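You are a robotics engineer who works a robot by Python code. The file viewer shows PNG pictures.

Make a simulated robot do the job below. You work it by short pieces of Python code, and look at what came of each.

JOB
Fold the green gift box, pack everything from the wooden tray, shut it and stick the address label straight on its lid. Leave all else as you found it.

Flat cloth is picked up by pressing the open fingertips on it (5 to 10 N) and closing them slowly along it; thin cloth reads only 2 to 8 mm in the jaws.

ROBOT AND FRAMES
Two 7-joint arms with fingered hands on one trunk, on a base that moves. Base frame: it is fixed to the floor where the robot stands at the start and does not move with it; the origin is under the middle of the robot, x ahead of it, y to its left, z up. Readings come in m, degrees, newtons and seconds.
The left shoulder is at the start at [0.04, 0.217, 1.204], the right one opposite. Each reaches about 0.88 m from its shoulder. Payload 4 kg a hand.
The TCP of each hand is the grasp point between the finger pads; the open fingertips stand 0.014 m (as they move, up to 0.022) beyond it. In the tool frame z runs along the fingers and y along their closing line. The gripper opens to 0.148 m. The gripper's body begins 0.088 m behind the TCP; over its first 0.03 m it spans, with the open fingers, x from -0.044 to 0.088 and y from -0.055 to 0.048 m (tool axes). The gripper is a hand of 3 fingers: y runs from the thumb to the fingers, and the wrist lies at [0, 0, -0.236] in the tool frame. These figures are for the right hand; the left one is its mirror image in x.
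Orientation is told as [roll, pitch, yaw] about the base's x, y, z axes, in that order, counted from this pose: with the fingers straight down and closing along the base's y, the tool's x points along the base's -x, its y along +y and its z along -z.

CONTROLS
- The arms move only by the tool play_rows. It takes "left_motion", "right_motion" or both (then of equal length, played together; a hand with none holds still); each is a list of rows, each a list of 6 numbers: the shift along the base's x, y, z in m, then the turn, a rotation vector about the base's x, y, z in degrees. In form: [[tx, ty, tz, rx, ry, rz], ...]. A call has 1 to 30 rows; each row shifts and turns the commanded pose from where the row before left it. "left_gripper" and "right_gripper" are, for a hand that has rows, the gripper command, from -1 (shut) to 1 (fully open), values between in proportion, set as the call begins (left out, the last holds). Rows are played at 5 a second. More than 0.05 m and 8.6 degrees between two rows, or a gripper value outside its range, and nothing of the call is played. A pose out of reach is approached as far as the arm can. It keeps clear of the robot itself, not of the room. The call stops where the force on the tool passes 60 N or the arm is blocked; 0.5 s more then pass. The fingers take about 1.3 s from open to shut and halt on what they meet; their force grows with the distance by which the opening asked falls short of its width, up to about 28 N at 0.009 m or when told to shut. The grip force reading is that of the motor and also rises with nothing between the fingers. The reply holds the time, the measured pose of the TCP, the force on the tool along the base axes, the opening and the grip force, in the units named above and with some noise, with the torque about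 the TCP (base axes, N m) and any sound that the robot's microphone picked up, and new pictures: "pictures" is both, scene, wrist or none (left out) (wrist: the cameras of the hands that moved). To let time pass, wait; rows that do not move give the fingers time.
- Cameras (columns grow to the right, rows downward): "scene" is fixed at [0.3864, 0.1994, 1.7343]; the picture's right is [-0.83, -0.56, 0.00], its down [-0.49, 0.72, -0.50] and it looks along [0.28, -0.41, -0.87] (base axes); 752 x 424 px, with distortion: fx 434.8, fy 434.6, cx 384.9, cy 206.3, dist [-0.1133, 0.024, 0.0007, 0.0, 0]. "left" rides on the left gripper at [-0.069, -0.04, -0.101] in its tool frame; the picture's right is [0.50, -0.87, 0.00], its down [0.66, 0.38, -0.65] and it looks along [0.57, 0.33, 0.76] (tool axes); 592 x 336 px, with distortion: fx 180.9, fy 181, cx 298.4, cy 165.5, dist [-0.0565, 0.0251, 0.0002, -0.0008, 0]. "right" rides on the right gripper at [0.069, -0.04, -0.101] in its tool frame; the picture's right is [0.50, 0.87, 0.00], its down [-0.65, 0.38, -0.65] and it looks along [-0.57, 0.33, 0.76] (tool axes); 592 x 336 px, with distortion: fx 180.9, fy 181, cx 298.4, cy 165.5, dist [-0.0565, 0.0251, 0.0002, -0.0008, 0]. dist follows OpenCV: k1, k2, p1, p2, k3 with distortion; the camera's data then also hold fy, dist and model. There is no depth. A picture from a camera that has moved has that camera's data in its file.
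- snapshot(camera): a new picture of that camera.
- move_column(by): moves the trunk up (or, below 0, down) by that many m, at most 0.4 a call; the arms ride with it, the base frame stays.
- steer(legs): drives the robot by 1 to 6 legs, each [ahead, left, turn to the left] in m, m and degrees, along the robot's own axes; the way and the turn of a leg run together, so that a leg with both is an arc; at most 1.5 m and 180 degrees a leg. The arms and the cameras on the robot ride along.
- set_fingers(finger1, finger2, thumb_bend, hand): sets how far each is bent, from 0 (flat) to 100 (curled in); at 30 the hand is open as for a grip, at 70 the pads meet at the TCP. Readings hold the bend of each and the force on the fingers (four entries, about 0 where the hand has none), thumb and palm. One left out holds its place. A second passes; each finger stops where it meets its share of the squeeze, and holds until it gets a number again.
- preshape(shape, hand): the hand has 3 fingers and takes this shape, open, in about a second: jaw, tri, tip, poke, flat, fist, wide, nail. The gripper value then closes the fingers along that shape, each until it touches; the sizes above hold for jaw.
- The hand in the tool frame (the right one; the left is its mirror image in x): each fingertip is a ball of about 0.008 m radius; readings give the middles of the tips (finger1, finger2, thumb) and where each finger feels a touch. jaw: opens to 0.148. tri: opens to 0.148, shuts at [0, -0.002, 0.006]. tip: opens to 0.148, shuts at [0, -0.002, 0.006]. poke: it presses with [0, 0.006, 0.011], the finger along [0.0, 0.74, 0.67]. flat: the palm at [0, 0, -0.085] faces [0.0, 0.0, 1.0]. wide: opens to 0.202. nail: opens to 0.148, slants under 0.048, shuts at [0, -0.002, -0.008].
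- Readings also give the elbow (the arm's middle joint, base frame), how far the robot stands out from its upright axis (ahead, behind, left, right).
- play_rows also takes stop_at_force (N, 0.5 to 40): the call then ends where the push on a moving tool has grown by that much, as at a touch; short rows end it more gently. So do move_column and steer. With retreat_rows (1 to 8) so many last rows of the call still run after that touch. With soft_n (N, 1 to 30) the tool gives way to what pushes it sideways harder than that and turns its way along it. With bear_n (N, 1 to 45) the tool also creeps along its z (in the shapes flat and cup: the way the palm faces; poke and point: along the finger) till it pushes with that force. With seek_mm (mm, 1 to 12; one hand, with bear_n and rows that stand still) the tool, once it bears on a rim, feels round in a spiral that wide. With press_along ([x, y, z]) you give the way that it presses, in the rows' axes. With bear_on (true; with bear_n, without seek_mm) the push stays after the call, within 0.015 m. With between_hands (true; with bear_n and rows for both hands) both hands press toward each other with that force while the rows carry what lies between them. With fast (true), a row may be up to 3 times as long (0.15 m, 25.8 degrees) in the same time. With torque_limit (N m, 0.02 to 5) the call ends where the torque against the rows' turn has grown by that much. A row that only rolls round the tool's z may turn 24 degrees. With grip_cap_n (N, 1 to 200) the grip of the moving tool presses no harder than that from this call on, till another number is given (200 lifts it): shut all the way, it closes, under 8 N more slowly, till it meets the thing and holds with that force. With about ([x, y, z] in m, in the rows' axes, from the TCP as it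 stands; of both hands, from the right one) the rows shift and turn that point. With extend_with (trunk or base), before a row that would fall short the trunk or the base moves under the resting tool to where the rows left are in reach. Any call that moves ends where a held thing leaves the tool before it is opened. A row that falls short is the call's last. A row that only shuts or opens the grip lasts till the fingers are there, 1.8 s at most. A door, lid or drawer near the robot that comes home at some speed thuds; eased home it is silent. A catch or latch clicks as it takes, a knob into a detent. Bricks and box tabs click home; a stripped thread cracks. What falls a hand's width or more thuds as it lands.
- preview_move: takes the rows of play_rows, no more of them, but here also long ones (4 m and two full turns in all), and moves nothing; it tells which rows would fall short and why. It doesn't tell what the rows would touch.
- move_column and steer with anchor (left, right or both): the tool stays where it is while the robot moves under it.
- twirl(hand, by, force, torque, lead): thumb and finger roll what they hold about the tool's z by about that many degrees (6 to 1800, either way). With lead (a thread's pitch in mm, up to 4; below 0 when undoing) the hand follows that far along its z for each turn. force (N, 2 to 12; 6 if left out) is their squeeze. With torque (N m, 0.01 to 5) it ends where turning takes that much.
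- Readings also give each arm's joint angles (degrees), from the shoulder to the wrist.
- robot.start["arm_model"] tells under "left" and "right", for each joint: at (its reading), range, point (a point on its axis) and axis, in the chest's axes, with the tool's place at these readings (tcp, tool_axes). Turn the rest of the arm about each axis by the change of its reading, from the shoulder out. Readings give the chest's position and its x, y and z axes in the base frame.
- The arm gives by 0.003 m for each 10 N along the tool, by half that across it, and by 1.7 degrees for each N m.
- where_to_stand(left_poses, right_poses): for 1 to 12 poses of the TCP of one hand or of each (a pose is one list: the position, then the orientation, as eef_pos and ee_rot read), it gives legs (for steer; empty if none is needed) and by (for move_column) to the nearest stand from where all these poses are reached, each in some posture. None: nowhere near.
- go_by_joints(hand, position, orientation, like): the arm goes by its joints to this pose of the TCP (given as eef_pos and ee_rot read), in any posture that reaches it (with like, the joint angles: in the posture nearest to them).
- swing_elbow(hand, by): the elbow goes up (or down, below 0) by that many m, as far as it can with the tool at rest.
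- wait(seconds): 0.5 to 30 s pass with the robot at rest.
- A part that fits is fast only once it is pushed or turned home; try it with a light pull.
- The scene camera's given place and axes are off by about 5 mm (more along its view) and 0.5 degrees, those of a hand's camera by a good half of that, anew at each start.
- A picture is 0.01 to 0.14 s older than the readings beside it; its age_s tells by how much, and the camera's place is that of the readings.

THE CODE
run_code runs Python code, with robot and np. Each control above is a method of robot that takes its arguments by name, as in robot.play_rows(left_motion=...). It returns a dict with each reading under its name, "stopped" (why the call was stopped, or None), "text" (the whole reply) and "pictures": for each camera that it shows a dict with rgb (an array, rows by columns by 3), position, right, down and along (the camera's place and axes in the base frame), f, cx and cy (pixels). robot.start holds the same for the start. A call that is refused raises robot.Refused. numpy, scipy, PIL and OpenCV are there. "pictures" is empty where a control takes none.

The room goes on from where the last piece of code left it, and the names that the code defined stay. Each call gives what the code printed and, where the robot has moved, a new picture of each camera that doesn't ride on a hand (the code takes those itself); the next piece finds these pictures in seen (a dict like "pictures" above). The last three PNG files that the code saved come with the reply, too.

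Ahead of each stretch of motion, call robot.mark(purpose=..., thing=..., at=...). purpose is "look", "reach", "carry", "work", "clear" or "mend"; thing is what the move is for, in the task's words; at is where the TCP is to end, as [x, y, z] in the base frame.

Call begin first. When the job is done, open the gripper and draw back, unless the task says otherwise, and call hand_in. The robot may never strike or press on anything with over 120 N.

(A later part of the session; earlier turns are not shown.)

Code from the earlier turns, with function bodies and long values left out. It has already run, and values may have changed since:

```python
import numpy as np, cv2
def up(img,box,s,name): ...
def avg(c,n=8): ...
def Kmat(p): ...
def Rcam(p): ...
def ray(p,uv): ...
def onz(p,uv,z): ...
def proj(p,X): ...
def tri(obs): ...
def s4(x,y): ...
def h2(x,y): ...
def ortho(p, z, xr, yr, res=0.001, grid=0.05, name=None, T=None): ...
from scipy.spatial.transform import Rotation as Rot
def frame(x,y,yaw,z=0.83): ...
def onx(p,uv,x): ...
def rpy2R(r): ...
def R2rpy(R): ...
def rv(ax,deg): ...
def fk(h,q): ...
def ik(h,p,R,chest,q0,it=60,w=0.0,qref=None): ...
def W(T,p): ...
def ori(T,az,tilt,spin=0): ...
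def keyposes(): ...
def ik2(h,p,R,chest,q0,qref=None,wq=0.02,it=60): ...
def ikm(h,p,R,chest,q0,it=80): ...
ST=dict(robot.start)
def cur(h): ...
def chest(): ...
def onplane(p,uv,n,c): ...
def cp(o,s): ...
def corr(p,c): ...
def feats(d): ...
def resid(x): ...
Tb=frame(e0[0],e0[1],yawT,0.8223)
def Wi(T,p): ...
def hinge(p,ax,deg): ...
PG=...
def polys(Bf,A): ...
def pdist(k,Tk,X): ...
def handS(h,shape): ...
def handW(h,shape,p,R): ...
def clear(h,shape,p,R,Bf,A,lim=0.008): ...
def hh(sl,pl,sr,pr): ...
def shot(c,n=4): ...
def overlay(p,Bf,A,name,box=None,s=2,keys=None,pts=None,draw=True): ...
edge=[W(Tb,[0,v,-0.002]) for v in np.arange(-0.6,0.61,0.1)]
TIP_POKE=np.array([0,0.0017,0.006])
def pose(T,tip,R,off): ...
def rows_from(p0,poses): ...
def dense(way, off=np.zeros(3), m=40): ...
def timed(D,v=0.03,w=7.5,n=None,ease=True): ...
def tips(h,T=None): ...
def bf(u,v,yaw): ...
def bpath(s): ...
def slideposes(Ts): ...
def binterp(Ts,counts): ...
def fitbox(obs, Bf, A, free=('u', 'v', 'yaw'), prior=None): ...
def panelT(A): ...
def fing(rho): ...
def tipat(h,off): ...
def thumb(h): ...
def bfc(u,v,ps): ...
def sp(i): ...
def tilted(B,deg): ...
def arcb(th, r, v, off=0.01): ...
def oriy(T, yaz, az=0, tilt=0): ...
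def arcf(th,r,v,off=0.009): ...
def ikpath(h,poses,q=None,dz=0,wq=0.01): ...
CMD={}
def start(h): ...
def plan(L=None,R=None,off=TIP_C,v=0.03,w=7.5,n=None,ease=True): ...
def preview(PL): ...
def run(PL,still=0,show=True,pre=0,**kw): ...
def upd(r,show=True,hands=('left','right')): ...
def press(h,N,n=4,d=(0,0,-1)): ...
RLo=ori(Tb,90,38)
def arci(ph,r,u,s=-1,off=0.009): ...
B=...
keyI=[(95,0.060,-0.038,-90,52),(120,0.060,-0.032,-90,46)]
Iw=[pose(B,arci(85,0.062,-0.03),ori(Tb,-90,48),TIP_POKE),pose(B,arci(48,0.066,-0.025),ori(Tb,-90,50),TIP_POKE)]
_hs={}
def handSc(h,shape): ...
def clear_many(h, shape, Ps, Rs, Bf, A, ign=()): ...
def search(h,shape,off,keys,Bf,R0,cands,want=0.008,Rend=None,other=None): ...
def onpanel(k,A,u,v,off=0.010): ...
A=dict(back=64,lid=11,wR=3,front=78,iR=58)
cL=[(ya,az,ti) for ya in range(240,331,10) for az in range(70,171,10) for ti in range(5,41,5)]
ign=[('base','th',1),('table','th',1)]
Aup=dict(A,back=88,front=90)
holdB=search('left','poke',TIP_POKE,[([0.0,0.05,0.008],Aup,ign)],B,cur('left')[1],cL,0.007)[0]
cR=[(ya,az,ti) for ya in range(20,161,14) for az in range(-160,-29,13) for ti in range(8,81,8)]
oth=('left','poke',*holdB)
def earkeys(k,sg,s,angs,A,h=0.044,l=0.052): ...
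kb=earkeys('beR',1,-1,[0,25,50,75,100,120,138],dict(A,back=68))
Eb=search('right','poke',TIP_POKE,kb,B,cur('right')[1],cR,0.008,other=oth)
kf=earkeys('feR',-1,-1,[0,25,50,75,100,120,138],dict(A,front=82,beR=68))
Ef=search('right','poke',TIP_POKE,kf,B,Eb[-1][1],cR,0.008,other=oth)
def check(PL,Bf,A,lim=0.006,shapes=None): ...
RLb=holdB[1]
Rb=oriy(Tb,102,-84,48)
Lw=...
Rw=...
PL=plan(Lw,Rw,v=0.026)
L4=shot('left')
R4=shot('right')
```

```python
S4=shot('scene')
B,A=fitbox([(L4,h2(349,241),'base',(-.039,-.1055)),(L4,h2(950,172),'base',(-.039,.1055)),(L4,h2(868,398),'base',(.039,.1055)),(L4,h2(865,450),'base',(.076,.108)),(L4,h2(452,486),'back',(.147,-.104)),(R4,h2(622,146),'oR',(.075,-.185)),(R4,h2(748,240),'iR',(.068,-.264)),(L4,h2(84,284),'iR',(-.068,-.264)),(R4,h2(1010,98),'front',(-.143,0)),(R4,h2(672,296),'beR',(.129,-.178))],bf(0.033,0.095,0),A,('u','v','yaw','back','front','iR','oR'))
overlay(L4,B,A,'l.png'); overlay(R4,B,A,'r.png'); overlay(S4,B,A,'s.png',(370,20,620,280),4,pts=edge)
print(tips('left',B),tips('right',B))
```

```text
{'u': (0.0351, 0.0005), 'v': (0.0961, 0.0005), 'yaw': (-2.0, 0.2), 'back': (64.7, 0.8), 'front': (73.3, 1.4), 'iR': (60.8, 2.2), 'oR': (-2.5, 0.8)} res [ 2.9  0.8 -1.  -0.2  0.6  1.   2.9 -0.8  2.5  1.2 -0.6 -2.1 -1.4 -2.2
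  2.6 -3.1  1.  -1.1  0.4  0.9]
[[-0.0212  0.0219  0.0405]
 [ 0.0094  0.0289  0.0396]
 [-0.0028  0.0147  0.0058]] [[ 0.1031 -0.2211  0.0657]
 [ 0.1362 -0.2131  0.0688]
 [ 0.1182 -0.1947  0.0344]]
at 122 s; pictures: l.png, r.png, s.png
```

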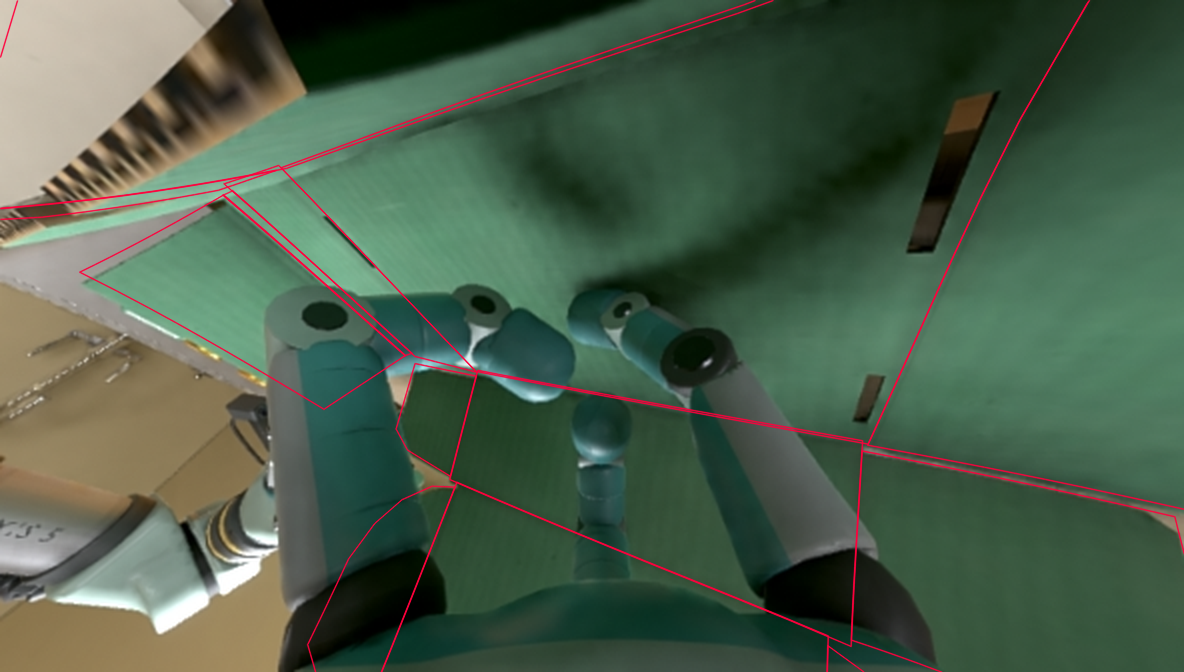

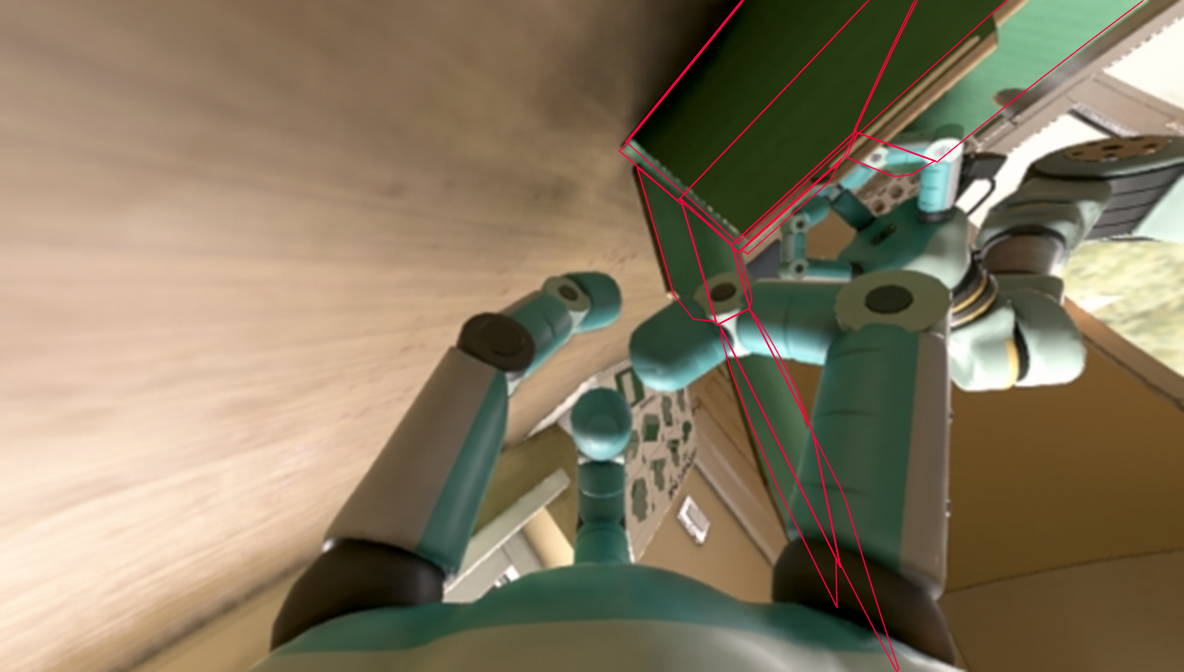

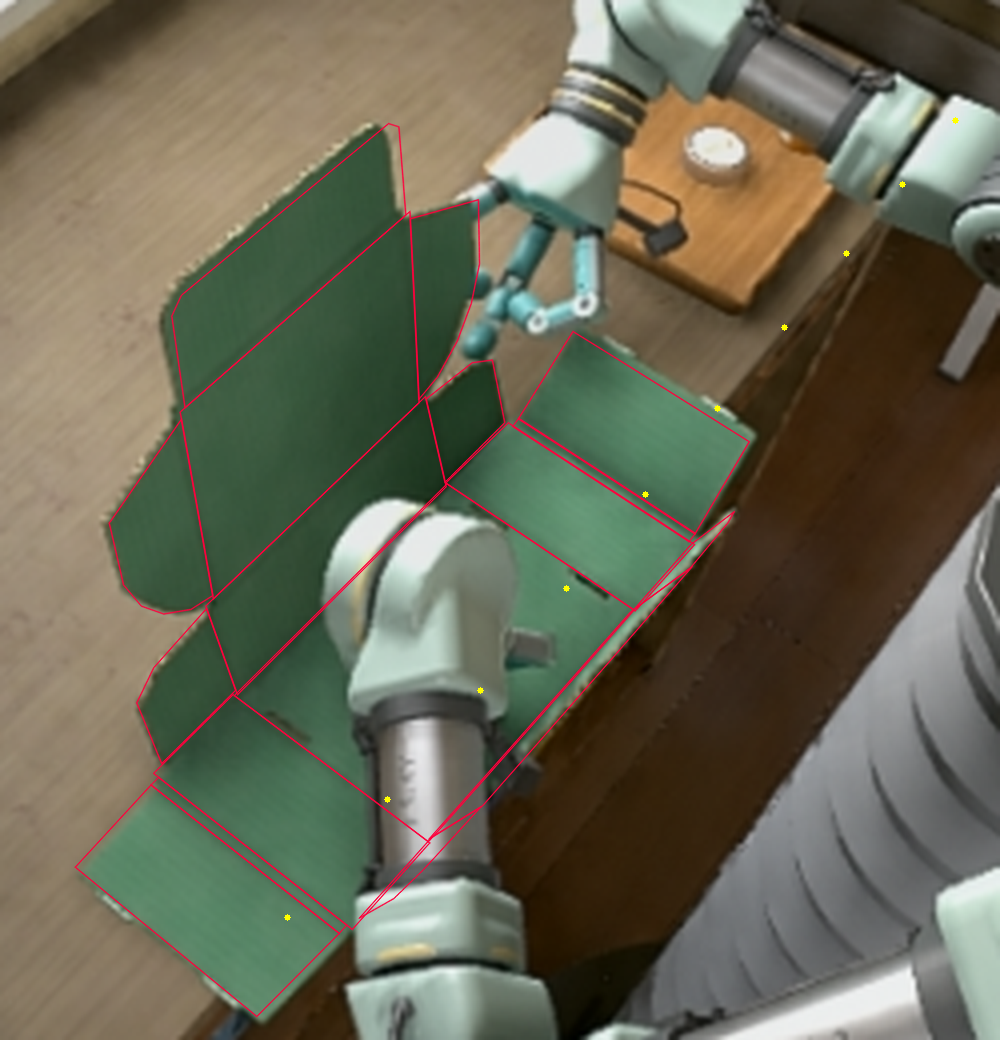

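```python
A=dict(back=64.5,lid=10,wR=3,front=77,iR=59); B=bf(0.034,0.0965,-1.6)
oth=('left','poke',*cur('left'))
cR=[(ya,az,ti) for ya in range(20,161,14) for az in range(-160,-29,13) for ti in range(8,81,8)]
kb=earkeys('beR',1,-1,[0,25,50,75,100,120,138],dict(A,back=68))
Eb=search('right','poke',TIP_POKE,kb,B,cur('right')[1],cR,0.012,other=oth)
Rw=[pose(B,[0.110,-0.165,0.036],Eb[0][1],TIP_POKE)]+Eb
PL=plan(None,Rw,v=0.014); preview(PL); check(plan(None,Rw[:1],v=0.01),B,A,0.01)
```

```text
[ 0.099 -0.161  0.036] (104, -82, 48) 9
[ 0.078 -0.16   0.045] (104, -82, 48) 10
[ 0.059 -0.149  0.053] (118, -95, 40) 12
[ 0.046 -0.131  0.058] (104, -108, 40) 14
[ 0.041 -0.108  0.06 ] (104, -108, 40) 14
[ 0.044 -0.09   0.058] (104, -108, 40) 13
[ 0.052 -0.076  0.055] (104, -108, 40) 12
every row is in reach
right 0 [(10, 'iR', 'f12')]
right 2 [(10, 'beR', 'thtip')]
right 3 [(8, 'beR', 'thtip'), (9, 'beR', 'th3')]
right 4 [(8, 'beR', 'thtip'), (9, 'beR', 'th3')]
hands (181, 'f22', 'thtip')
at 122 s; pictures: scene
```

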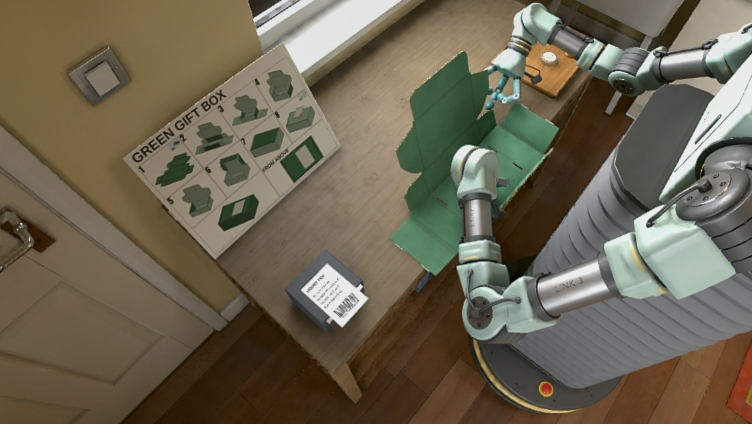

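```python
def earkeys2(k,wall,sg,s,spec,A,h=0.044,l=0.053):
    ig=[(k,'thtip',1),(k,'th3',0.008),(k,'th2',0.004)]; out=[]
    for a,wa in spec:
        Ak=dict(A,**{k:a,wall:wa}); out.append((onpanel(k,Ak,sg*(0.074+h),s*(0.109+l)),Ak,ig))
    return out
kb=earkeys2('beR','back',1,-1,[(0,66),(15,80),(45,81),(75,75),(100,68),(120,64),(138,62)],A)
Eb=search('right','poke',TIP_POKE,kb,B,cur('right')[1],cR,0.010,other=oth)
Rw=[pose(B,[0.110,-0.166,0.036],Eb[0][1],TIP_POKE)]+Eb
PL=plan(None,Rw[:5],v=0.014); preview(PL)
robot.mark(purpose='work',thing='green gift box',at=Eb[-1][0].tolist())
r=run(PL)
Ak=dict(A,back=75,beR=75)
L4=shot('left'); R4=shot('right'); S4=shot('scene'); overlay(L4,B,Ak,'l.png'); overlay(R4,B,Ak,'r.png'); overlay(S4,B,Ak,'s.png',(370,20,620,280),4);
```

```text
[ 0.1   -0.162  0.036] (118, -82, 48) 10
[ 0.077 -0.163  0.043] (118, -95, 48) 10
[ 0.05  -0.153  0.047] (118, -121, 40) 12
[ 0.038 -0.131  0.054] (118, -121, 40) 14
[ 0.04  -0.108  0.06 ] (118, -121, 40) 12
[ 0.048 -0.09   0.061] (118, -121, 40) 13
[ 0.057 -0.075  0.058] (118, -121, 40) 12
every row is in reach
t 124.4 stopped: None
  left tbl [0.0308 0.1146 0.0109] F [-6.2, 4.9, 25.8] gap 0.0001 ff [0.0, 0.0, 0.0, 0.0, 26.1, 0.1] q [ 25  30 -48 108  80 -93  -1]
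  right tbl [ 0.0668 -0.0471  0.0586] F [2.7, -11.7, -4.3] gap 0.0 ff [0.0, 4.3, 0.1, 0.1, 6.6, 0.1] q [   6    8   -9  116   72 -109  -61]
  > left_touch: [-, -, [-0.0016, -0.0009, 0.0134]]
  > right_touch: [-, [-0.0305, 0.0239, -0.0235], [0.0015, -0.0001, 0.0091]]
  > the left wrist leant on something, up to 5 N
   err right [-0.4 -6.7  0.3] [-0.5  0.  -0.6]
at 125 s; pictures: scene, l.png, r.png, s.png
```

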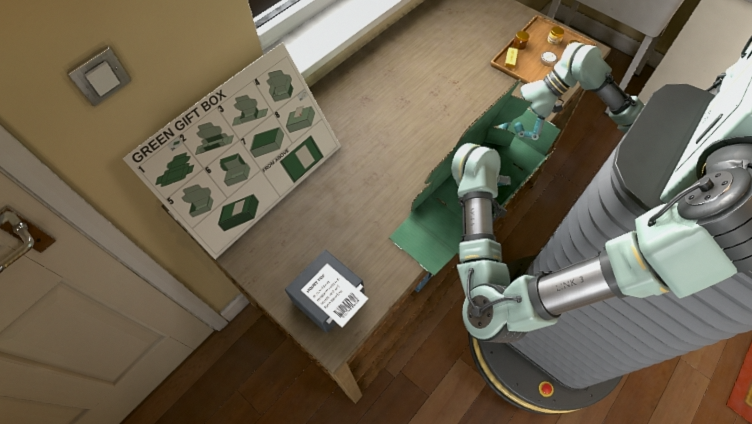

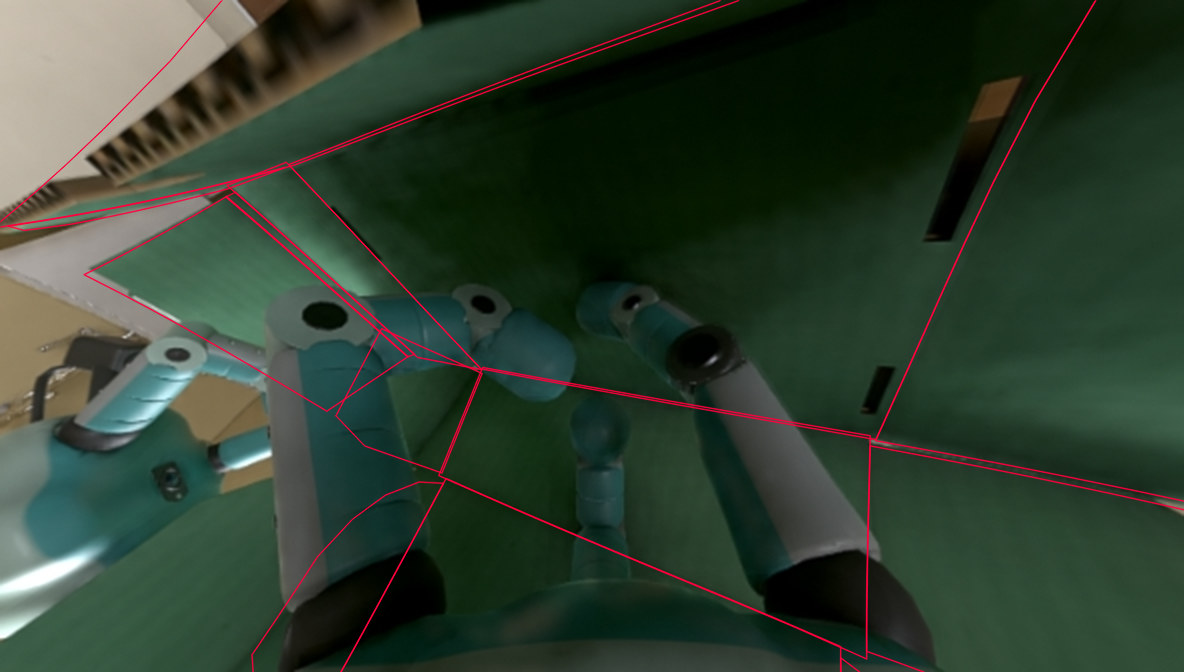

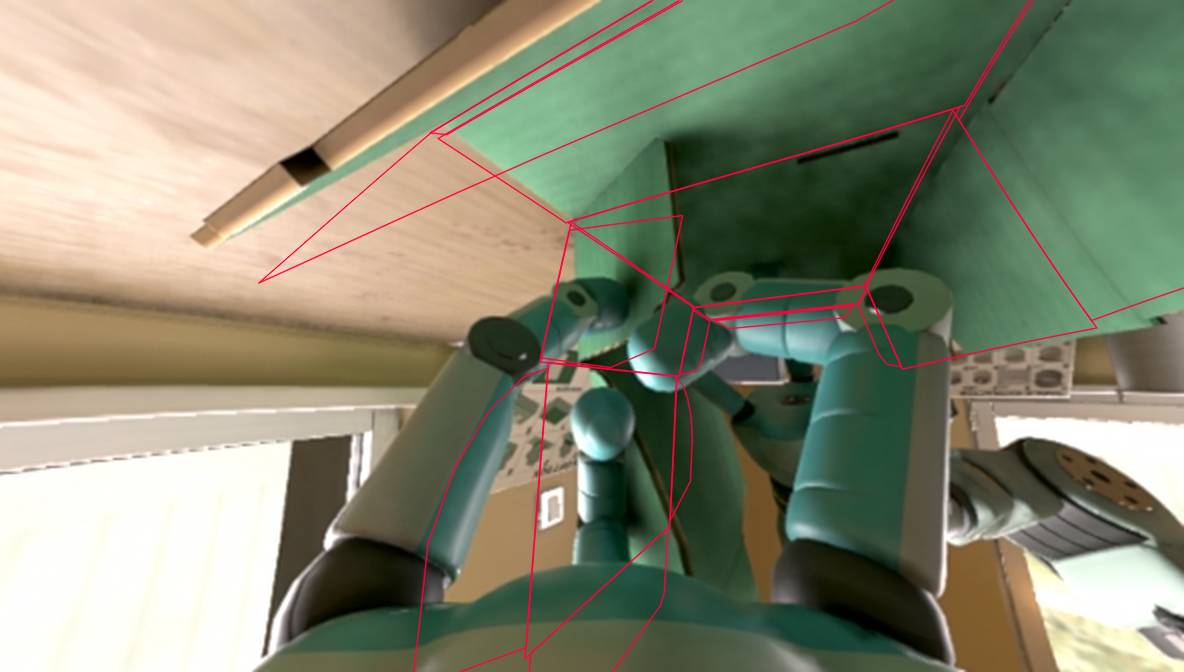

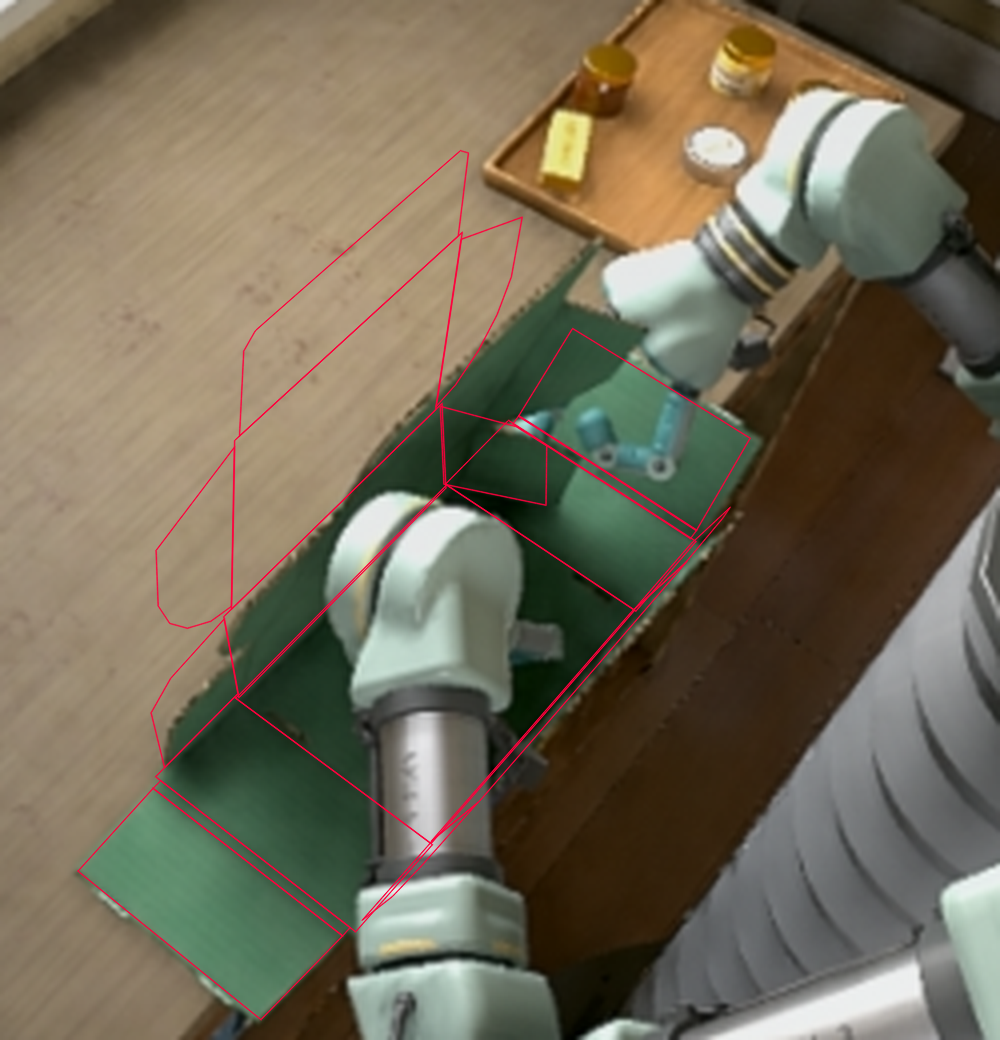

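```python
c=cp((370,20),4)
B2,A2=fitbox([(R4,h2(665,140),'beR',(.08,-.178)),(R4,h2(682,283),'beR',(.129,-.178)),(R4,h2(848,147),'base',(.039,.1055),(.039,-.1055)) if False else (R4,h2(848,147),'base',(-.039,-.1055)),(S4,c(597,243),'tuck',(.354,-.092)),(S4,c(568,303),'lid',(.291,-.102)),(S4,c(645,327),'wR',(.262,-.165)),(S4,c(228,655),'back',(.147,.104)),(S4,c(78,868),'iL',(.068,.262)),(S4,c(263,1022),'iL',(-.068,.262)),(S4,c(762,440),'iR',(-.068,-.264)),(L4,h2(972,160),'base',(-.039,.1055))],B,dict(A,back=98,beR=55),('u','v','yaw','back','lid','beR','wR','iR'))
overlay(R4,B2,A2,'r.png'); overlay(S4,B2,A2,'s.png',(370,20,620,280),4)
print(clear('right','poke',*cur('right'),B2,A2,0.01),clear('left','poke',*cur('left'),B2,A2,0.01)); print(tips('right',B2))
```

```text
{'u': (0.0307, 0.0005), 'v': (0.0992, 0.0005), 'yaw': (-2.5, 0.2), 'back': (92.4, 0.6), 'lid': (10.5, 0.8), 'beR': (57.2, 0.9), 'wR': (38.6, 1.8), 'iR': (49.8, 8.8)} res [ -2.3   0.2   0.3  -1.2  -2.8  -2.1   0.5  -3.   -1.8  -0.3  -0.2   0.6
   6.9 -12.   -0.8   1.7  -2.8   0.7   0.7   0.4  -0.8   3.5]
[(-1, 'wR', 'f22'), (-1, 'wR', 'f23'), (2, 'beR', 'thtip'), (5, 'wR', 'f21'), (5, 'wR', 'f2tip'), (7, 'beR', 'th3')] [(-9, 'tuck', 'wrist'), (-5, 'lid', 'wrist'), (-2, 'base', 'thtip'), (-2, 'wL', 'wrist'), (0, 'base', 'th3'), (1, 'front', 'cam'), (1, 'table', 'thtip'), (5, 'back', 'f22'), (5, 'lid', 'f22'), (9, 'base', 'th2'), (9, 'lid', 'f21'), (10, 'back', 'f21')]
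[[ 0.0145 -0.1616  0.0773]
 [ 0.04   -0.1508  0.0952]
 [ 0.0479 -0.144   0.0505]]
at 125 s; pictures: r.png, s.png
```

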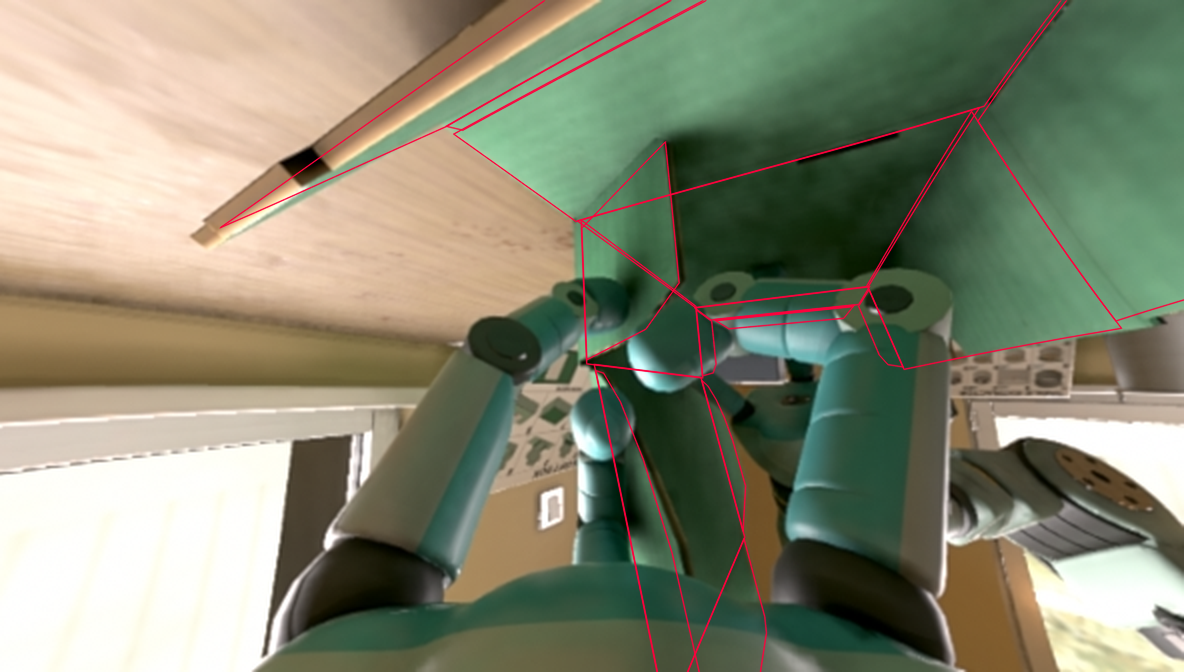

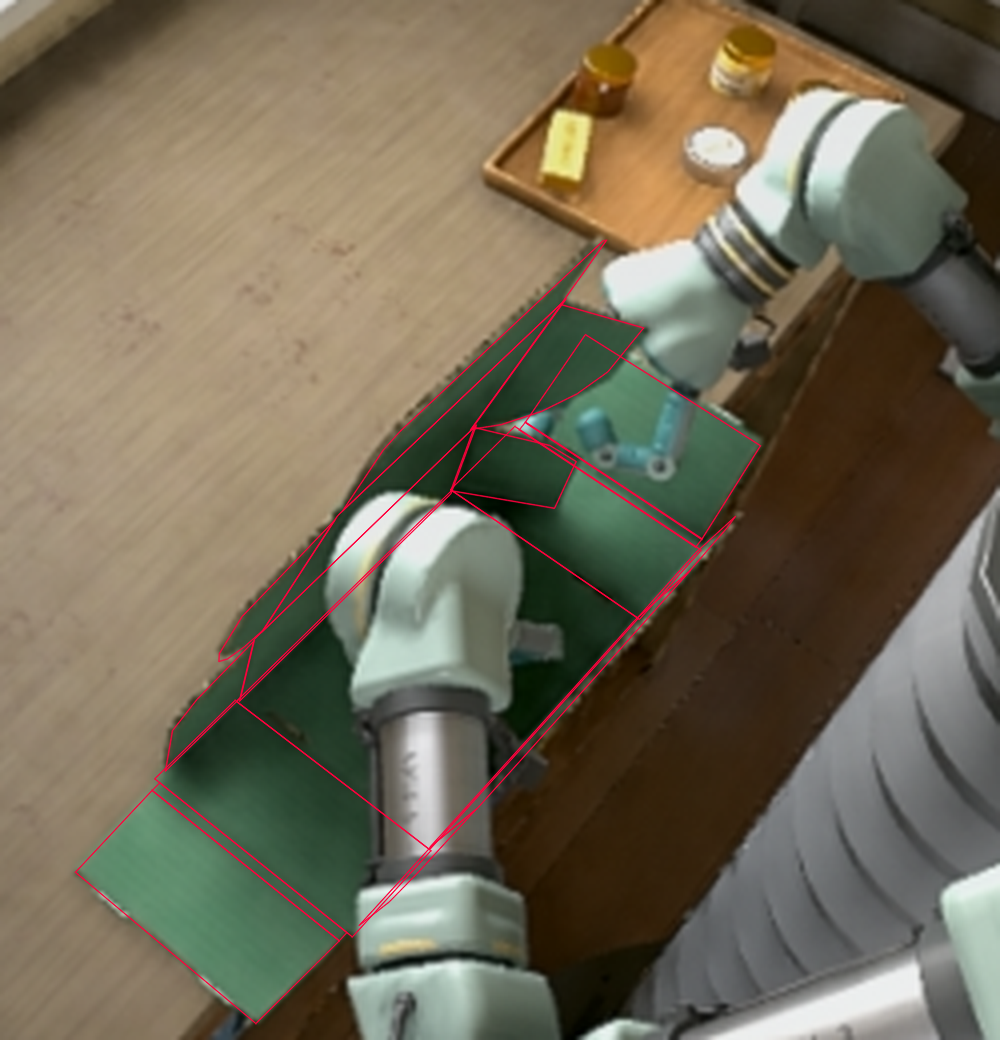

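```python
B=bf(0.032,0.098,-2.2); A2.update(iR=59)
tip=Wi(B,tipat('right',TIP_POKE)); print(tip)
states=[A2,dict(A2,back=90,wR=25),dict(A2,back=85,wR=18,beR=62),dict(A2,back=75,wR=18,beR=70)]
for cand in [(62,-100,46),(50,-100,50),(75,-100,55),(62,-110,54),(45,-110,46),(90,-100,58),(62,-90,54)]:
    x=pose(B,[0.047,-0.146,0.054],oriy(Tb,*cand),TIP_POKE)
    print(cand,[[c for c in clear('right','poke',*x,B,s_,0.008) if not(c[1]=='beR' and c[2] in('thtip','th3'))] for s_ in states])
```

```text
[ 0.04126052 -0.13898893  0.05450414]
(62, -100, 46) [[(2, 'wR', 'f12'), (3, 'wR', 'f11'), (4, 'wR', 'f13')], [], [], []]
(50, -100, 50) [[(-6, 'wR', 'f12'), (-5, 'wR', 'f11'), (-2, 'wR', 'f13'), (6, 'iR', 'th1')], [(6, 'iR', 'th1')], [(6, 'iR', 'th1')], [(6, 'iR', 'th1')]]
(75, -100, 55) [[(-6, 'iR', 'th1'), (7, 'iR', 'th2')], [(-6, 'iR', 'th1'), (7, 'iR', 'th2')], [(-6, 'iR', 'th1'), (7, 'iR', 'th2')], [(-6, 'iR', 'th1'), (7, 'iR', 'th2')]]
(62, -110, 54) [[(-2, 'iR', 'th1')], [(-2, 'iR', 'th1')], [(-2, 'iR', 'th1')], [(-2, 'iR', 'th1')]]
(45, -110, 46) [[(-4, 'wR', 'f11'), (-2, 'wR', 'f12'), (-1, 'wR', 'f13')], [], [], []]
(90, -100, 58) [[(-10, 'iR', 'th1'), (4, 'iR', 'th2')], [(-10, 'iR', 'th1'), (4, 'iR', 'th2')], [(-10, 'iR', 'th1'), (4, 'iR', 'th2')], [(-10, 'iR', 'th1'), (4, 'iR', 'th2')]]
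(62, -90, 54) [[(-1, 'iR', 'th1'), (-1, 'wR', 'f12'), (3, 'wR', 'f13'), (6, 'wR', 'f11')], [(-1, 'iR', 'th1')], [(-1, 'iR', 'th1')], [(-1, 'iR', 'th1')]]
at 125 s; pictures: none, as the robot has not moved
```

```python
import inspect
ps=shot('scene',3); pr=shot('right',3); pl=shot('left',3)
c=proj(ps,W(B,[0.05,-0.05,0.03]))[0]; print(c)
overlay(ps,B,A2,'s.png',box=(int(c[0]-130),int(c[1]-110),int(c[0]+130),int(c[1]+110)),s=4)
overlay(pr,B,A2,'r.png',s=2)
overlay(pl,B,A2,'l.png',s=2)
print(ST['text'])
print(len(cR),cR[:3],cR[-1],len(cL),cL[0],cL[-1])
```

```text
[477.74285307 153.45009836]
time_s: 124.4
left_eef_pos: [0.5177, -0.3886, 0.8347]
left_ee_rot: [25.9, 0.2, -176.4]
left_wrist_force: [-6.2, 4.9, 25.8]
left_ft_torque: [-0.11, 0.06, -0.03]
left_finger_gap: 0.0001
left_grasp_force: 0.0
left_shape: poke
left_bend: [78.0, 78.0, 92.0]
left_finger forces: [0.0, 0.0, 0.0, 0.0, 26.1, 0.1]
left_fingertips: [[-0.0156, 0.0098, -0.0329], [0.0167, 0.0093, -0.0323], [-0.0001, 0.0018, 0.0051]]
left_touch: [-, -, [-0.0016, -0.0009, 0.0134]]
left_joint angles: [25.3, 30.5, -47.9, 108.1, 79.9, -93.4, -1.4]
left_elbow: [0.3436, -0.0607, 1.0188]
right_eef_pos: [0.5356, -0.5532, 0.8824]
right_ee_rot: [22.8, -33.3, 14.3]
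right_wrist_force: [2.7, -11.7, -4.3]
right_ft_torque: [0.09, 0.08, -0.07]
right_finger_gap: 0.0
right_grasp_force: 0.1
right_shape: poke
right_bend: [78.0, 78.0, 85.0]
right_finger forces: [0.0, 4.3, 0.1, 0.1, 6.6, 0.1]
right_fingertips: [[0.0168, 0.0086, -0.0327], [-0.0162, 0.0084, -0.0325], [0.0, -0.0053, 0.0082]]
right_touch: [-, [-0.0305, 0.0239, -0.0235], [0.0015, -0.0001, 0.0091]]
right_joint angles: [6.5, 8.4, -8.8, 116.0, 72.2, -109.3, -61.1]
right_elbow: [0.1864, -0.6998, 0.9537]
right joints allow a turn about the tool's z of: [80.0, -120.0]
the left wrist leant on something, up to 5 N
trunk travel left (down, up): [-0.474, 0.031]
robot x, y, heading: [0.1066, -0.424, -5.8]
stands out: [0.48, 0.276, 0.458, 0.324]
chest position: [0.1085, -0.4253, 1.3033]
chest axes: [[0.9947, -0.1029, -0.0014], [0.103, 0.9947, 0.0013], [0.0012, -0.0014, 1.0]]
1210 [(20, -160, 8), (20, -160, 16), (20, -160, 24)] (160, -30, 80) 880 (240, 70, 5) (330, 170, 40)
at 125 s; pictures: s.png, r.png, l.png
```

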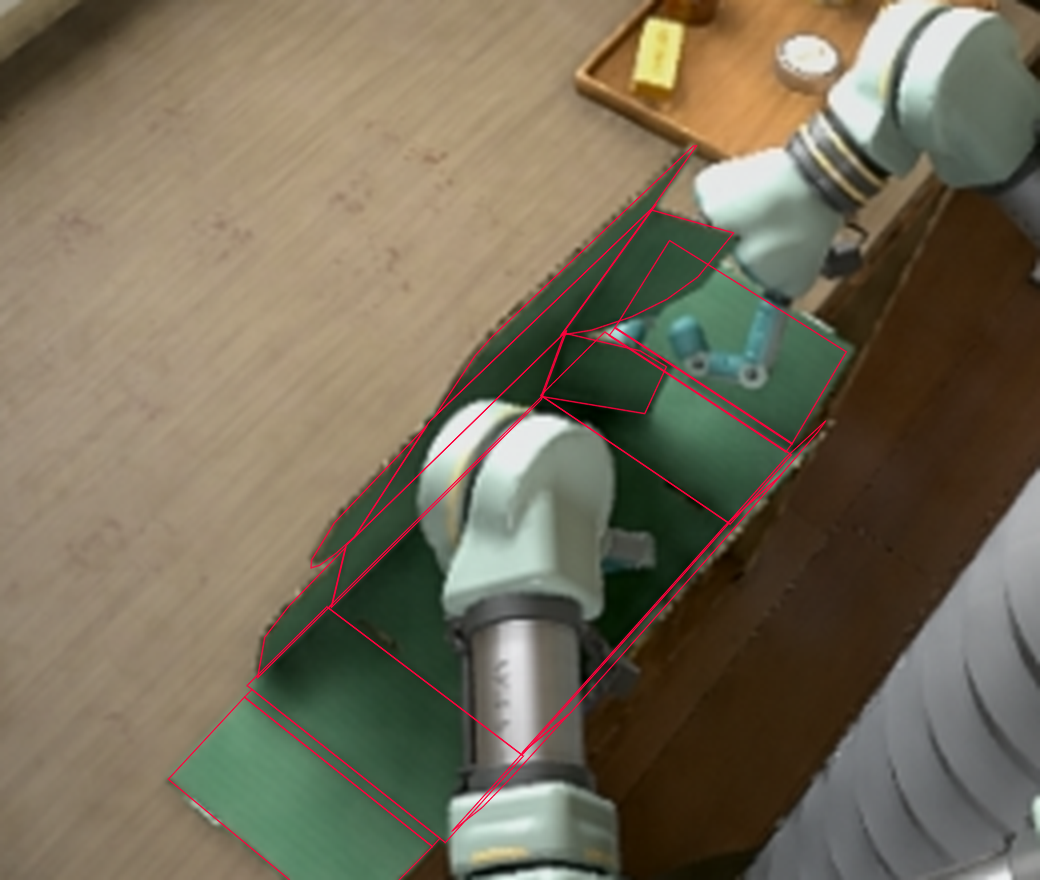

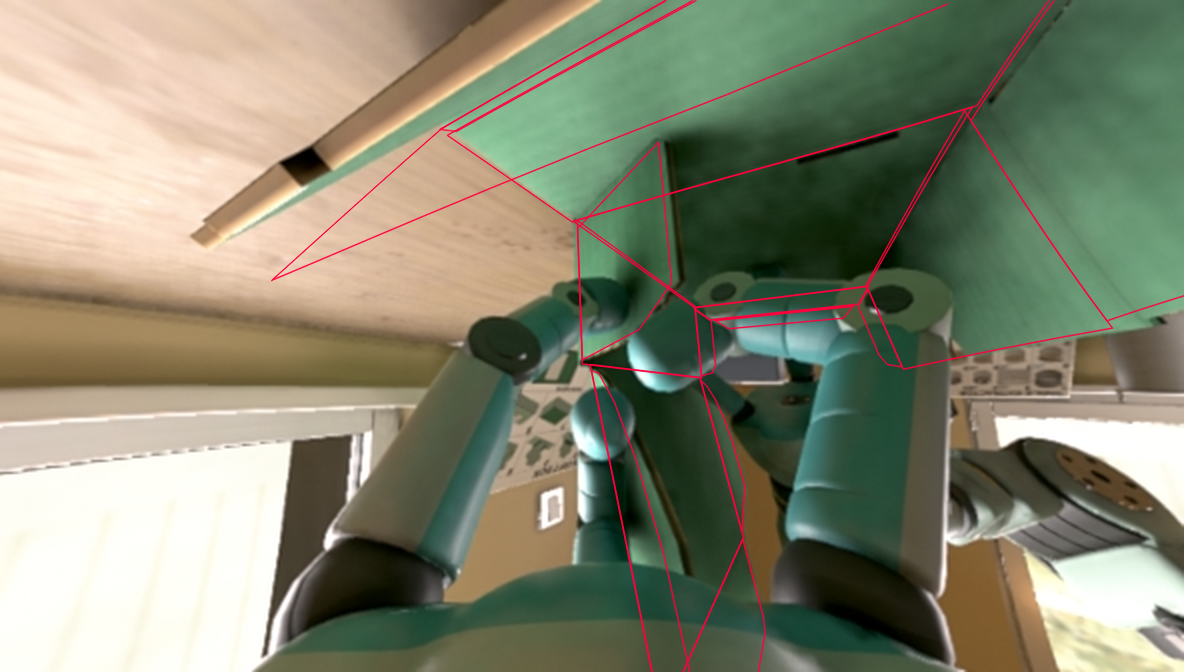

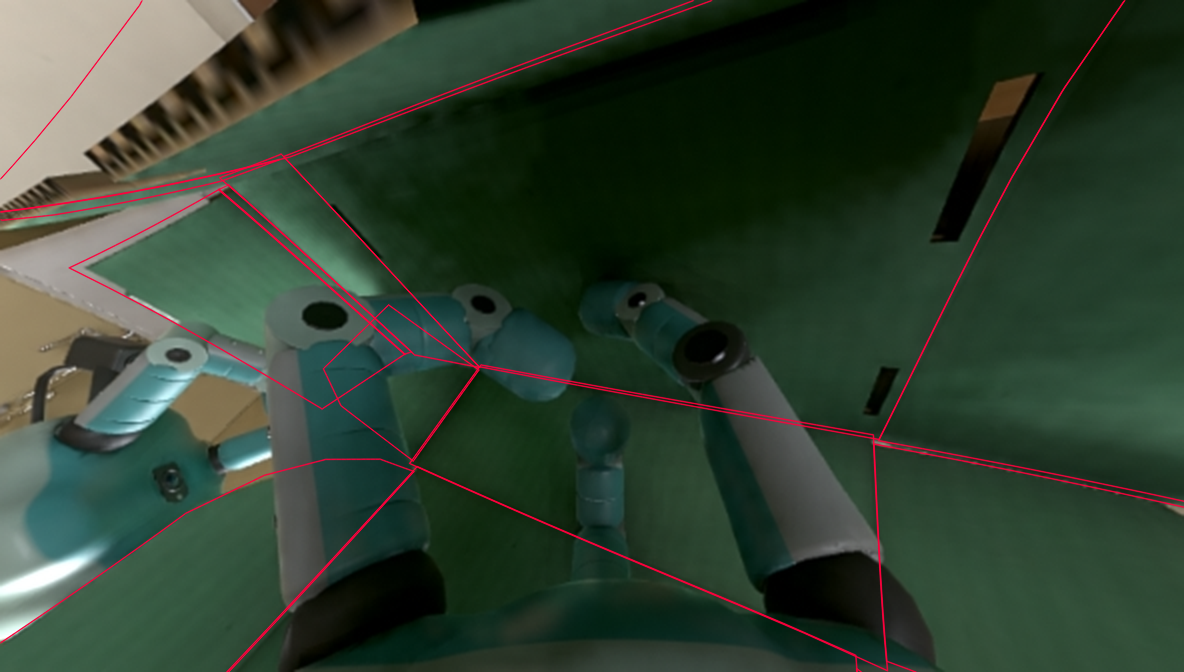

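```python
print(CMD.keys()); print(Wi(B,tipat('right',TIP_POKE)))
p1=pose(B,[0.047,-0.146,0.054],oriy(Tb,62,-100,46),TIP_POKE)
for Ak in [dict(A,back=80,beR=55,wR=15),dict(A,back=70,beR=60,wR=10),dict(A,back=88,beR=50,wR=25)]:
    print(Ak, onpanel('beR',Ak,0.074+0.044,-(0.109+0.053)).round(3), clear('right','poke',*p1,B,Ak,0.01))
spec=[(55,82),(75,80),(95,78),(115,76),(135,74)]
keys=earkeys2('beR','back',1,-1,spec,dict(A,wR=15))
oth=('left','poke',*cur('left'))
way=search('right','poke',TIP_POKE,keys,B,p1[1],cR,want=0.010,other=oth)
for w_,k_ in zip(way,keys): print(clear('right','poke',*w_,B,k_[1],0.012))
print(ikpath('right',[p1]+way))
```

```text
dict_keys(['left', 'right'])
[ 0.04126052 -0.13898893  0.05450414]
{'back': 80, 'lid': 10, 'wR': 15, 'front': 77, 'iR': 59, 'beR': 55} [ 0.044 -0.147  0.049] [(1, 'beR', 'thtip'), (4, 'beR', 'th3'), (8, 'iR', 'th1')]
{'back': 70, 'lid': 10, 'wR': 10, 'front': 77, 'iR': 59, 'beR': 60} [ 0.05  -0.143  0.055] [(1, 'beR', 'thtip'), (5, 'beR', 'th3'), (8, 'iR', 'th1')]
{'back': 88, 'lid': 10, 'wR': 25, 'front': 77, 'iR': 59, 'beR': 50} [ 0.04  -0.15   0.044] [(1, 'beR', 'thtip'), (4, 'beR', 'th3'), (8, 'iR', 'th1')]
[ 0.042 -0.147  0.048] (48, -121, 40) 10
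[ 0.033 -0.131  0.051] (48, -121, 40) 12
[ 0.03  -0.113  0.053] (48, -147, 40) 10
[ 0.034 -0.094  0.054] (48, -147, 40) 14
[ 0.044 -0.077  0.053] (48, -147, 40) 13
[(0, 'beR', 'thtip'), (2, 'beR', 'th3'), (11, 'beR', 'th2')]
[(0, 'beR', 'thtip'), (4, 'beR', 'th3')]
[(0, 'beR', 'thtip'), (5, 'beR', 'th3'), (10, 'wR', 'f22')]
[(0, 'beR', 'thtip'), (6, 'beR', 'th3')]
[(0, 'beR', 'thtip'), (6, 'beR', 'th3')]
[([13, 9, -2, 101, 95, -119, -5], 0.0, 0, [0.04, -0.22, 0.22]), ([6, 7, -6, 114, 73, -110, 5], 0.0, 0, [-0.01, -0.18, 0.23]), ([5, 6, -7, 116, 72, -111, 7], 0.0, 0, [-0.02, -0.17, 0.23]), ([-1, 0, -16, 123, 41, -101, 2], 0.0, 0, [-0.07, -0.1, 0.24]), ([0, -2, -18, 122, 39, -100, 2], 0.0, 0, [-0.07, -0.08, 0.24]), ([1, -4, -19, 119, 36, -99, 2], 0.0, 0, [-0.06, -0.07, 0.24])]
at 125 s; pictures: none, as the robot has not moved
```

```python
spec=[(68,74),(82,68),(98,63),(116,58),(135,55)]
keys=earkeys2('beR','back',1,-1,spec,dict(A,wR=18))
# keep clearance for a more upright wall too
way=search('right','poke',TIP_POKE,keys,B,oriy(Tb,55,-115,42),cR,want=0.016,other=oth)
for w_,k_ in zip(way,keys): print(clear('right','poke',*w_,B,k_[1],0.014), '|', clear('right','poke',*w_,B,dict(k_[1],back=k_[1]['back']+14,beR=k_[1]['beR']),0.006))
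PL=plan(None,way,off=TIP_POKE,v=0.012,w=7)
print(len(PL['right']))
for i,x in enumerate(PL['right'][:12]):
    print(i,Wi(B,x[0]+x[1]@TIP_POKE).round(3),[c for c in clear('right','poke',*x,B,dict(A,back=76,beR=66,wR=18),0.008) if c[1]!='beR'])
print(ikpath('right',PL['right'][::3]))
preview(PL)
```

```text
[ 0.042 -0.137  0.054] (104, -121, 40) 14
[ 0.043 -0.125  0.059] (90, -134, 40) 14
[ 0.046 -0.11   0.063] (90, -134, 40) 14
[ 0.053 -0.093  0.064] (90, -134, 40) 14
[ 0.063 -0.077  0.06 ] (90, -134, 40) 14
[(0, 'beR', 'thtip'), (6, 'beR', 'th3')] | [(-10, 'wR', 'f21'), (-10, 'wR', 'f22'), (-4, 'wR', 'f23'), (5, 'beR', 'thtip')]
[(0, 'beR', 'thtip'), (6, 'beR', 'th3')] | [(-3, 'wR', 'f22'), (2, 'beR', 'thtip'), (2, 'wR', 'f21')]
[(0, 'beR', 'thtip'), (6, 'beR', 'th3')] | [(-2, 'beR', 'thtip'), (4, 'beR', 'th3')]
[(0, 'beR', 'thtip'), (6, 'beR', 'th3')] | [(-5, 'beR', 'thtip'), (1, 'beR', 'th3')]
[(0, 'beR', 'thtip'), (6, 'beR', 'th3')] | [(-8, 'beR', 'thtip'), (-3, 'beR', 'th3')]
10
0 [ 0.041 -0.135  0.054] []
1 [ 0.042 -0.137  0.054] []
2 [ 0.042 -0.136  0.054] []
3 [ 0.042 -0.13   0.057] []
4 [ 0.043 -0.122  0.06 ] []
5 [ 0.046 -0.111  0.063] []
6 [ 0.05  -0.101  0.064] []
7 [ 0.055 -0.091  0.064] []
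8 [ 0.06  -0.081  0.062] [(4, 'lid', 'f22')]
9 [ 0.063 -0.077  0.06 ] [(1, 'lid', 'f22'), (7, 'lid', 'f21'), (7, 'lid', 'f23')]
[([7, 8, -9, 115, 73, -109, -58], 0.0, 0, [-0.01, -0.17, 0.24]), ([5, 6, -11, 118, 64, -106, -40], 0.0, 0, [-0.03, -0.15, 0.24]), ([6, 3, -15, 118, 56, -105, -34], 0.0, 0, [-0.03, -0.12, 0.25]), ([8, 1, -17, 114, 53, -103, -34], 0.0, 0, [-0.02, -0.09, 0.24])]
every row is in reach
at 125 s; pictures: scene
```

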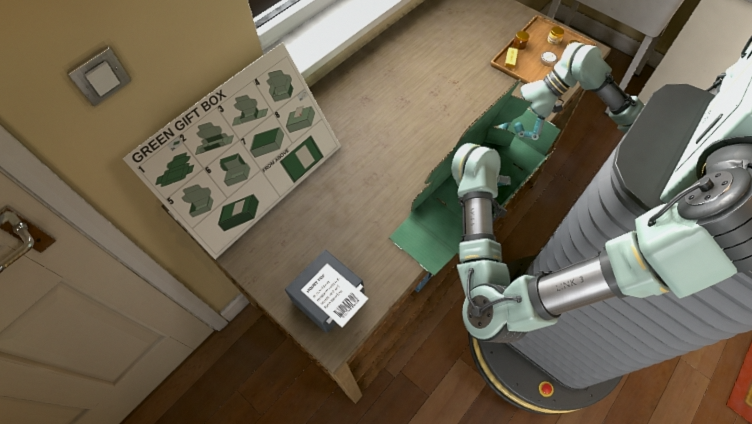

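```python
tp=[(0.042,-0.138,0.054),(0.040,-0.124,0.058),(0.043,-0.109,0.061),(0.050,-0.093,0.062),(0.059,-0.077,0.059)]
os_=[(56,-118,41),(50,-124,40),(48,-134,40),(48,-140,40),(48,-144,40)]
way=[pose(B,t,oriy(Tb,*o),TIP_POKE) for t,o in zip(tp,os_)]
PL=plan(None,way,off=TIP_POKE,v=0.010,w=8)
n=len(PL['right']); print(n)
for i,x in enumerate(PL['right']):
    f=lambda wa:[c for c in clear('right','poke',*x,B,dict(A,back=wa,beR=66,wR=18),0.007) if c[1]!='beR']
    print(i,Wi(B,x[0]+x[1]@TIP_POKE).round(3),f(62),f(75), hh('poke',cur('left'),'poke',x))
for w_,(a,wa) in zip(way,spec): print(clear('right','poke',*w_,B,dict(A,back=wa+3,beR=a,wR=18),0.012))
print(ikpath('right',PL['right'][::3]))
preview(PL)
```

```text
16
0 [ 0.041 -0.133  0.054] [] [] (132, 'f12', 'f12')
1 [ 0.042 -0.135  0.054] [] [] (129, 'f12', 'f12')
2 [ 0.042 -0.136  0.054] [] [(6, 'wR', 'f22')] (126, 'f12', 'f12')
3 [ 0.042 -0.137  0.054] [] [(-2, 'wR', 'f22'), (2, 'wR', 'f21')] (122, 'f12', 'f12')
4 [ 0.042 -0.138  0.054] [] [(-9, 'wR', 'f22'), (-4, 'wR', 'f21')] (119, 'f12', 'f12')
5 [ 0.042 -0.138  0.054] [] [(-6, 'wR', 'f22'), (-2, 'wR', 'f21')] (118, 'f12', 'f12')
6 [ 0.042 -0.138  0.054] [] [(1, 'wR', 'f22'), (5, 'wR', 'f21')] (117, 'f12', 'f12')
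7 [ 0.042 -0.138  0.054] [] [] (118, 'f12', 'f12')
8 [ 0.041 -0.134  0.055] [] [] (113, 'f12', 'f12')
9 [ 0.04  -0.125  0.058] [] [(2, 'wR', 'f22'), (6, 'wR', 'f21')] (104, 'f12', 'f12')
10 [ 0.041 -0.116  0.06 ] [] [(-6, 'wR', 'f22'), (-1, 'wR', 'f21')] (93, 'f12', 'f12')
11 [ 0.044 -0.106  0.061] [] [(-6, 'wR', 'f22'), (0, 'wR', 'f21')] (84, 'f12', 'f12')
12 [ 0.048 -0.098  0.062] [] [(-4, 'wR', 'f22'), (2, 'wR', 'f21')] (76, 'f11', 'f12')
13 [ 0.052 -0.089  0.062] [] [(-4, 'wR', 'f22'), (3, 'wR', 'f21')] (70, 'f11', 'f12')
14 [ 0.057 -0.081  0.06 ] [] [(-4, 'wR', 'f22'), (3, 'wR', 'f21')] (64, 'f11', 'f12')
15 [ 0.059 -0.077  0.059] [] [(-4, 'wR', 'f22'), (3, 'wR', 'f21'), (6, 'lid', 'f22')] (62, 'f11', 'f12')
[(2, 'beR', 'thtip'), (6, 'beR', 'th3')]
[(-1, 'beR', 'thtip'), (3, 'beR', 'th3'), (5, 'wR', 'f22'), (10, 'wR', 'f21')]
[(-1, 'beR', 'thtip'), (4, 'beR', 'th3'), (12, 'wR', 'f22')]
[(-1, 'beR', 'thtip'), (5, 'beR', 'th3')]
[(0, 'beR', 'thtip'), (6, 'beR', 'th3')]
[([7, 8, -9, 115, 73, -109, -57], 0.0, 0, [-0.01, -0.17, 0.24]), ([7, 7, -7, 114, 75, -111, -35], 0.0, 0, [-0.01, -0.18, 0.24]), ([7, 7, -6, 114, 76, -112, -12], 0.0, 0, [-0.01, -0.18, 0.24]), ([6, 5, -8, 117, 69, -110, 5], 0.0, 0, [-0.02, -0.16, 0.24]), ([4, 1, -16, 119, 51, -104, 7], 0.0, 0, [-0.04, -0.11, 0.25]), ([5, -2, -19, 117, 41, -101, 5], 0.0, 0, [-0.04, -0.07, 0.24])]
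every row is in reach
at 125 s; pictures: scene
```

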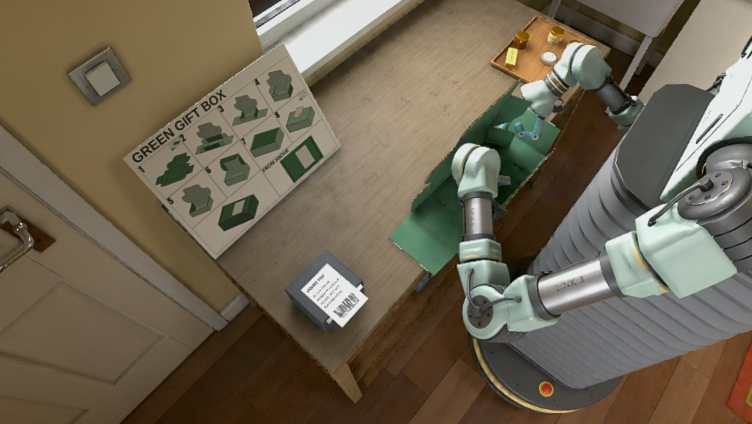

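```python
for t,o in [((0.047,-0.146,0.054),(62,-100,46)),((0.043,-0.141,0.054),(62,-100,46)),((0.042,-0.138,0.054),(56,-118,41)),((0.043,-0.141,0.054),(62,-105,44)),((0.043,-0.141,0.054),(70,-100,46))]:
    x=pose(B,t,oriy(Tb,*o),TIP_POKE)
    print(t,o,[min([c[0] for c in clear('right','poke',*x,B,dict(A,back=wa,beR=66,wR=w_),0.03) if c[1]=='wR']+[30]) for wa in (92,86,80,74,68) for w_ in (5,20)],[c for c in clear('right','poke',*x,B,A,0.012) if c[1]=='iR'])
```

```text
(0.047, -0.146, 0.054) (62, -100, 46) [23, 16, 22, 25, 21, 24, 20, 23, 19, 22] [(8, 'iR', 'th1')]
(0.043, -0.141, 0.054) (62, -100, 46) [19, 18, 18, 20, 16, 19, 16, 18, 16, 18] [(11, 'iR', 'th1')]
(0.042, -0.138, 0.054) (56, -118, 41) [12, 13, 11, 14, 10, 13, 12, 13, 18, 14] []
(0.043, -0.141, 0.054) (62, -105, 44) [16, 19, 15, 18, 14, 17, 13, 16, 15, 15] []
(0.043, -0.141, 0.054) (70, -100, 46) [15, 18, 12, 16, 10, 14, 8, 12, 9, 11] [(9, 'iR', 'th1')]
at 125 s; pictures: none, as the robot has not moved
```

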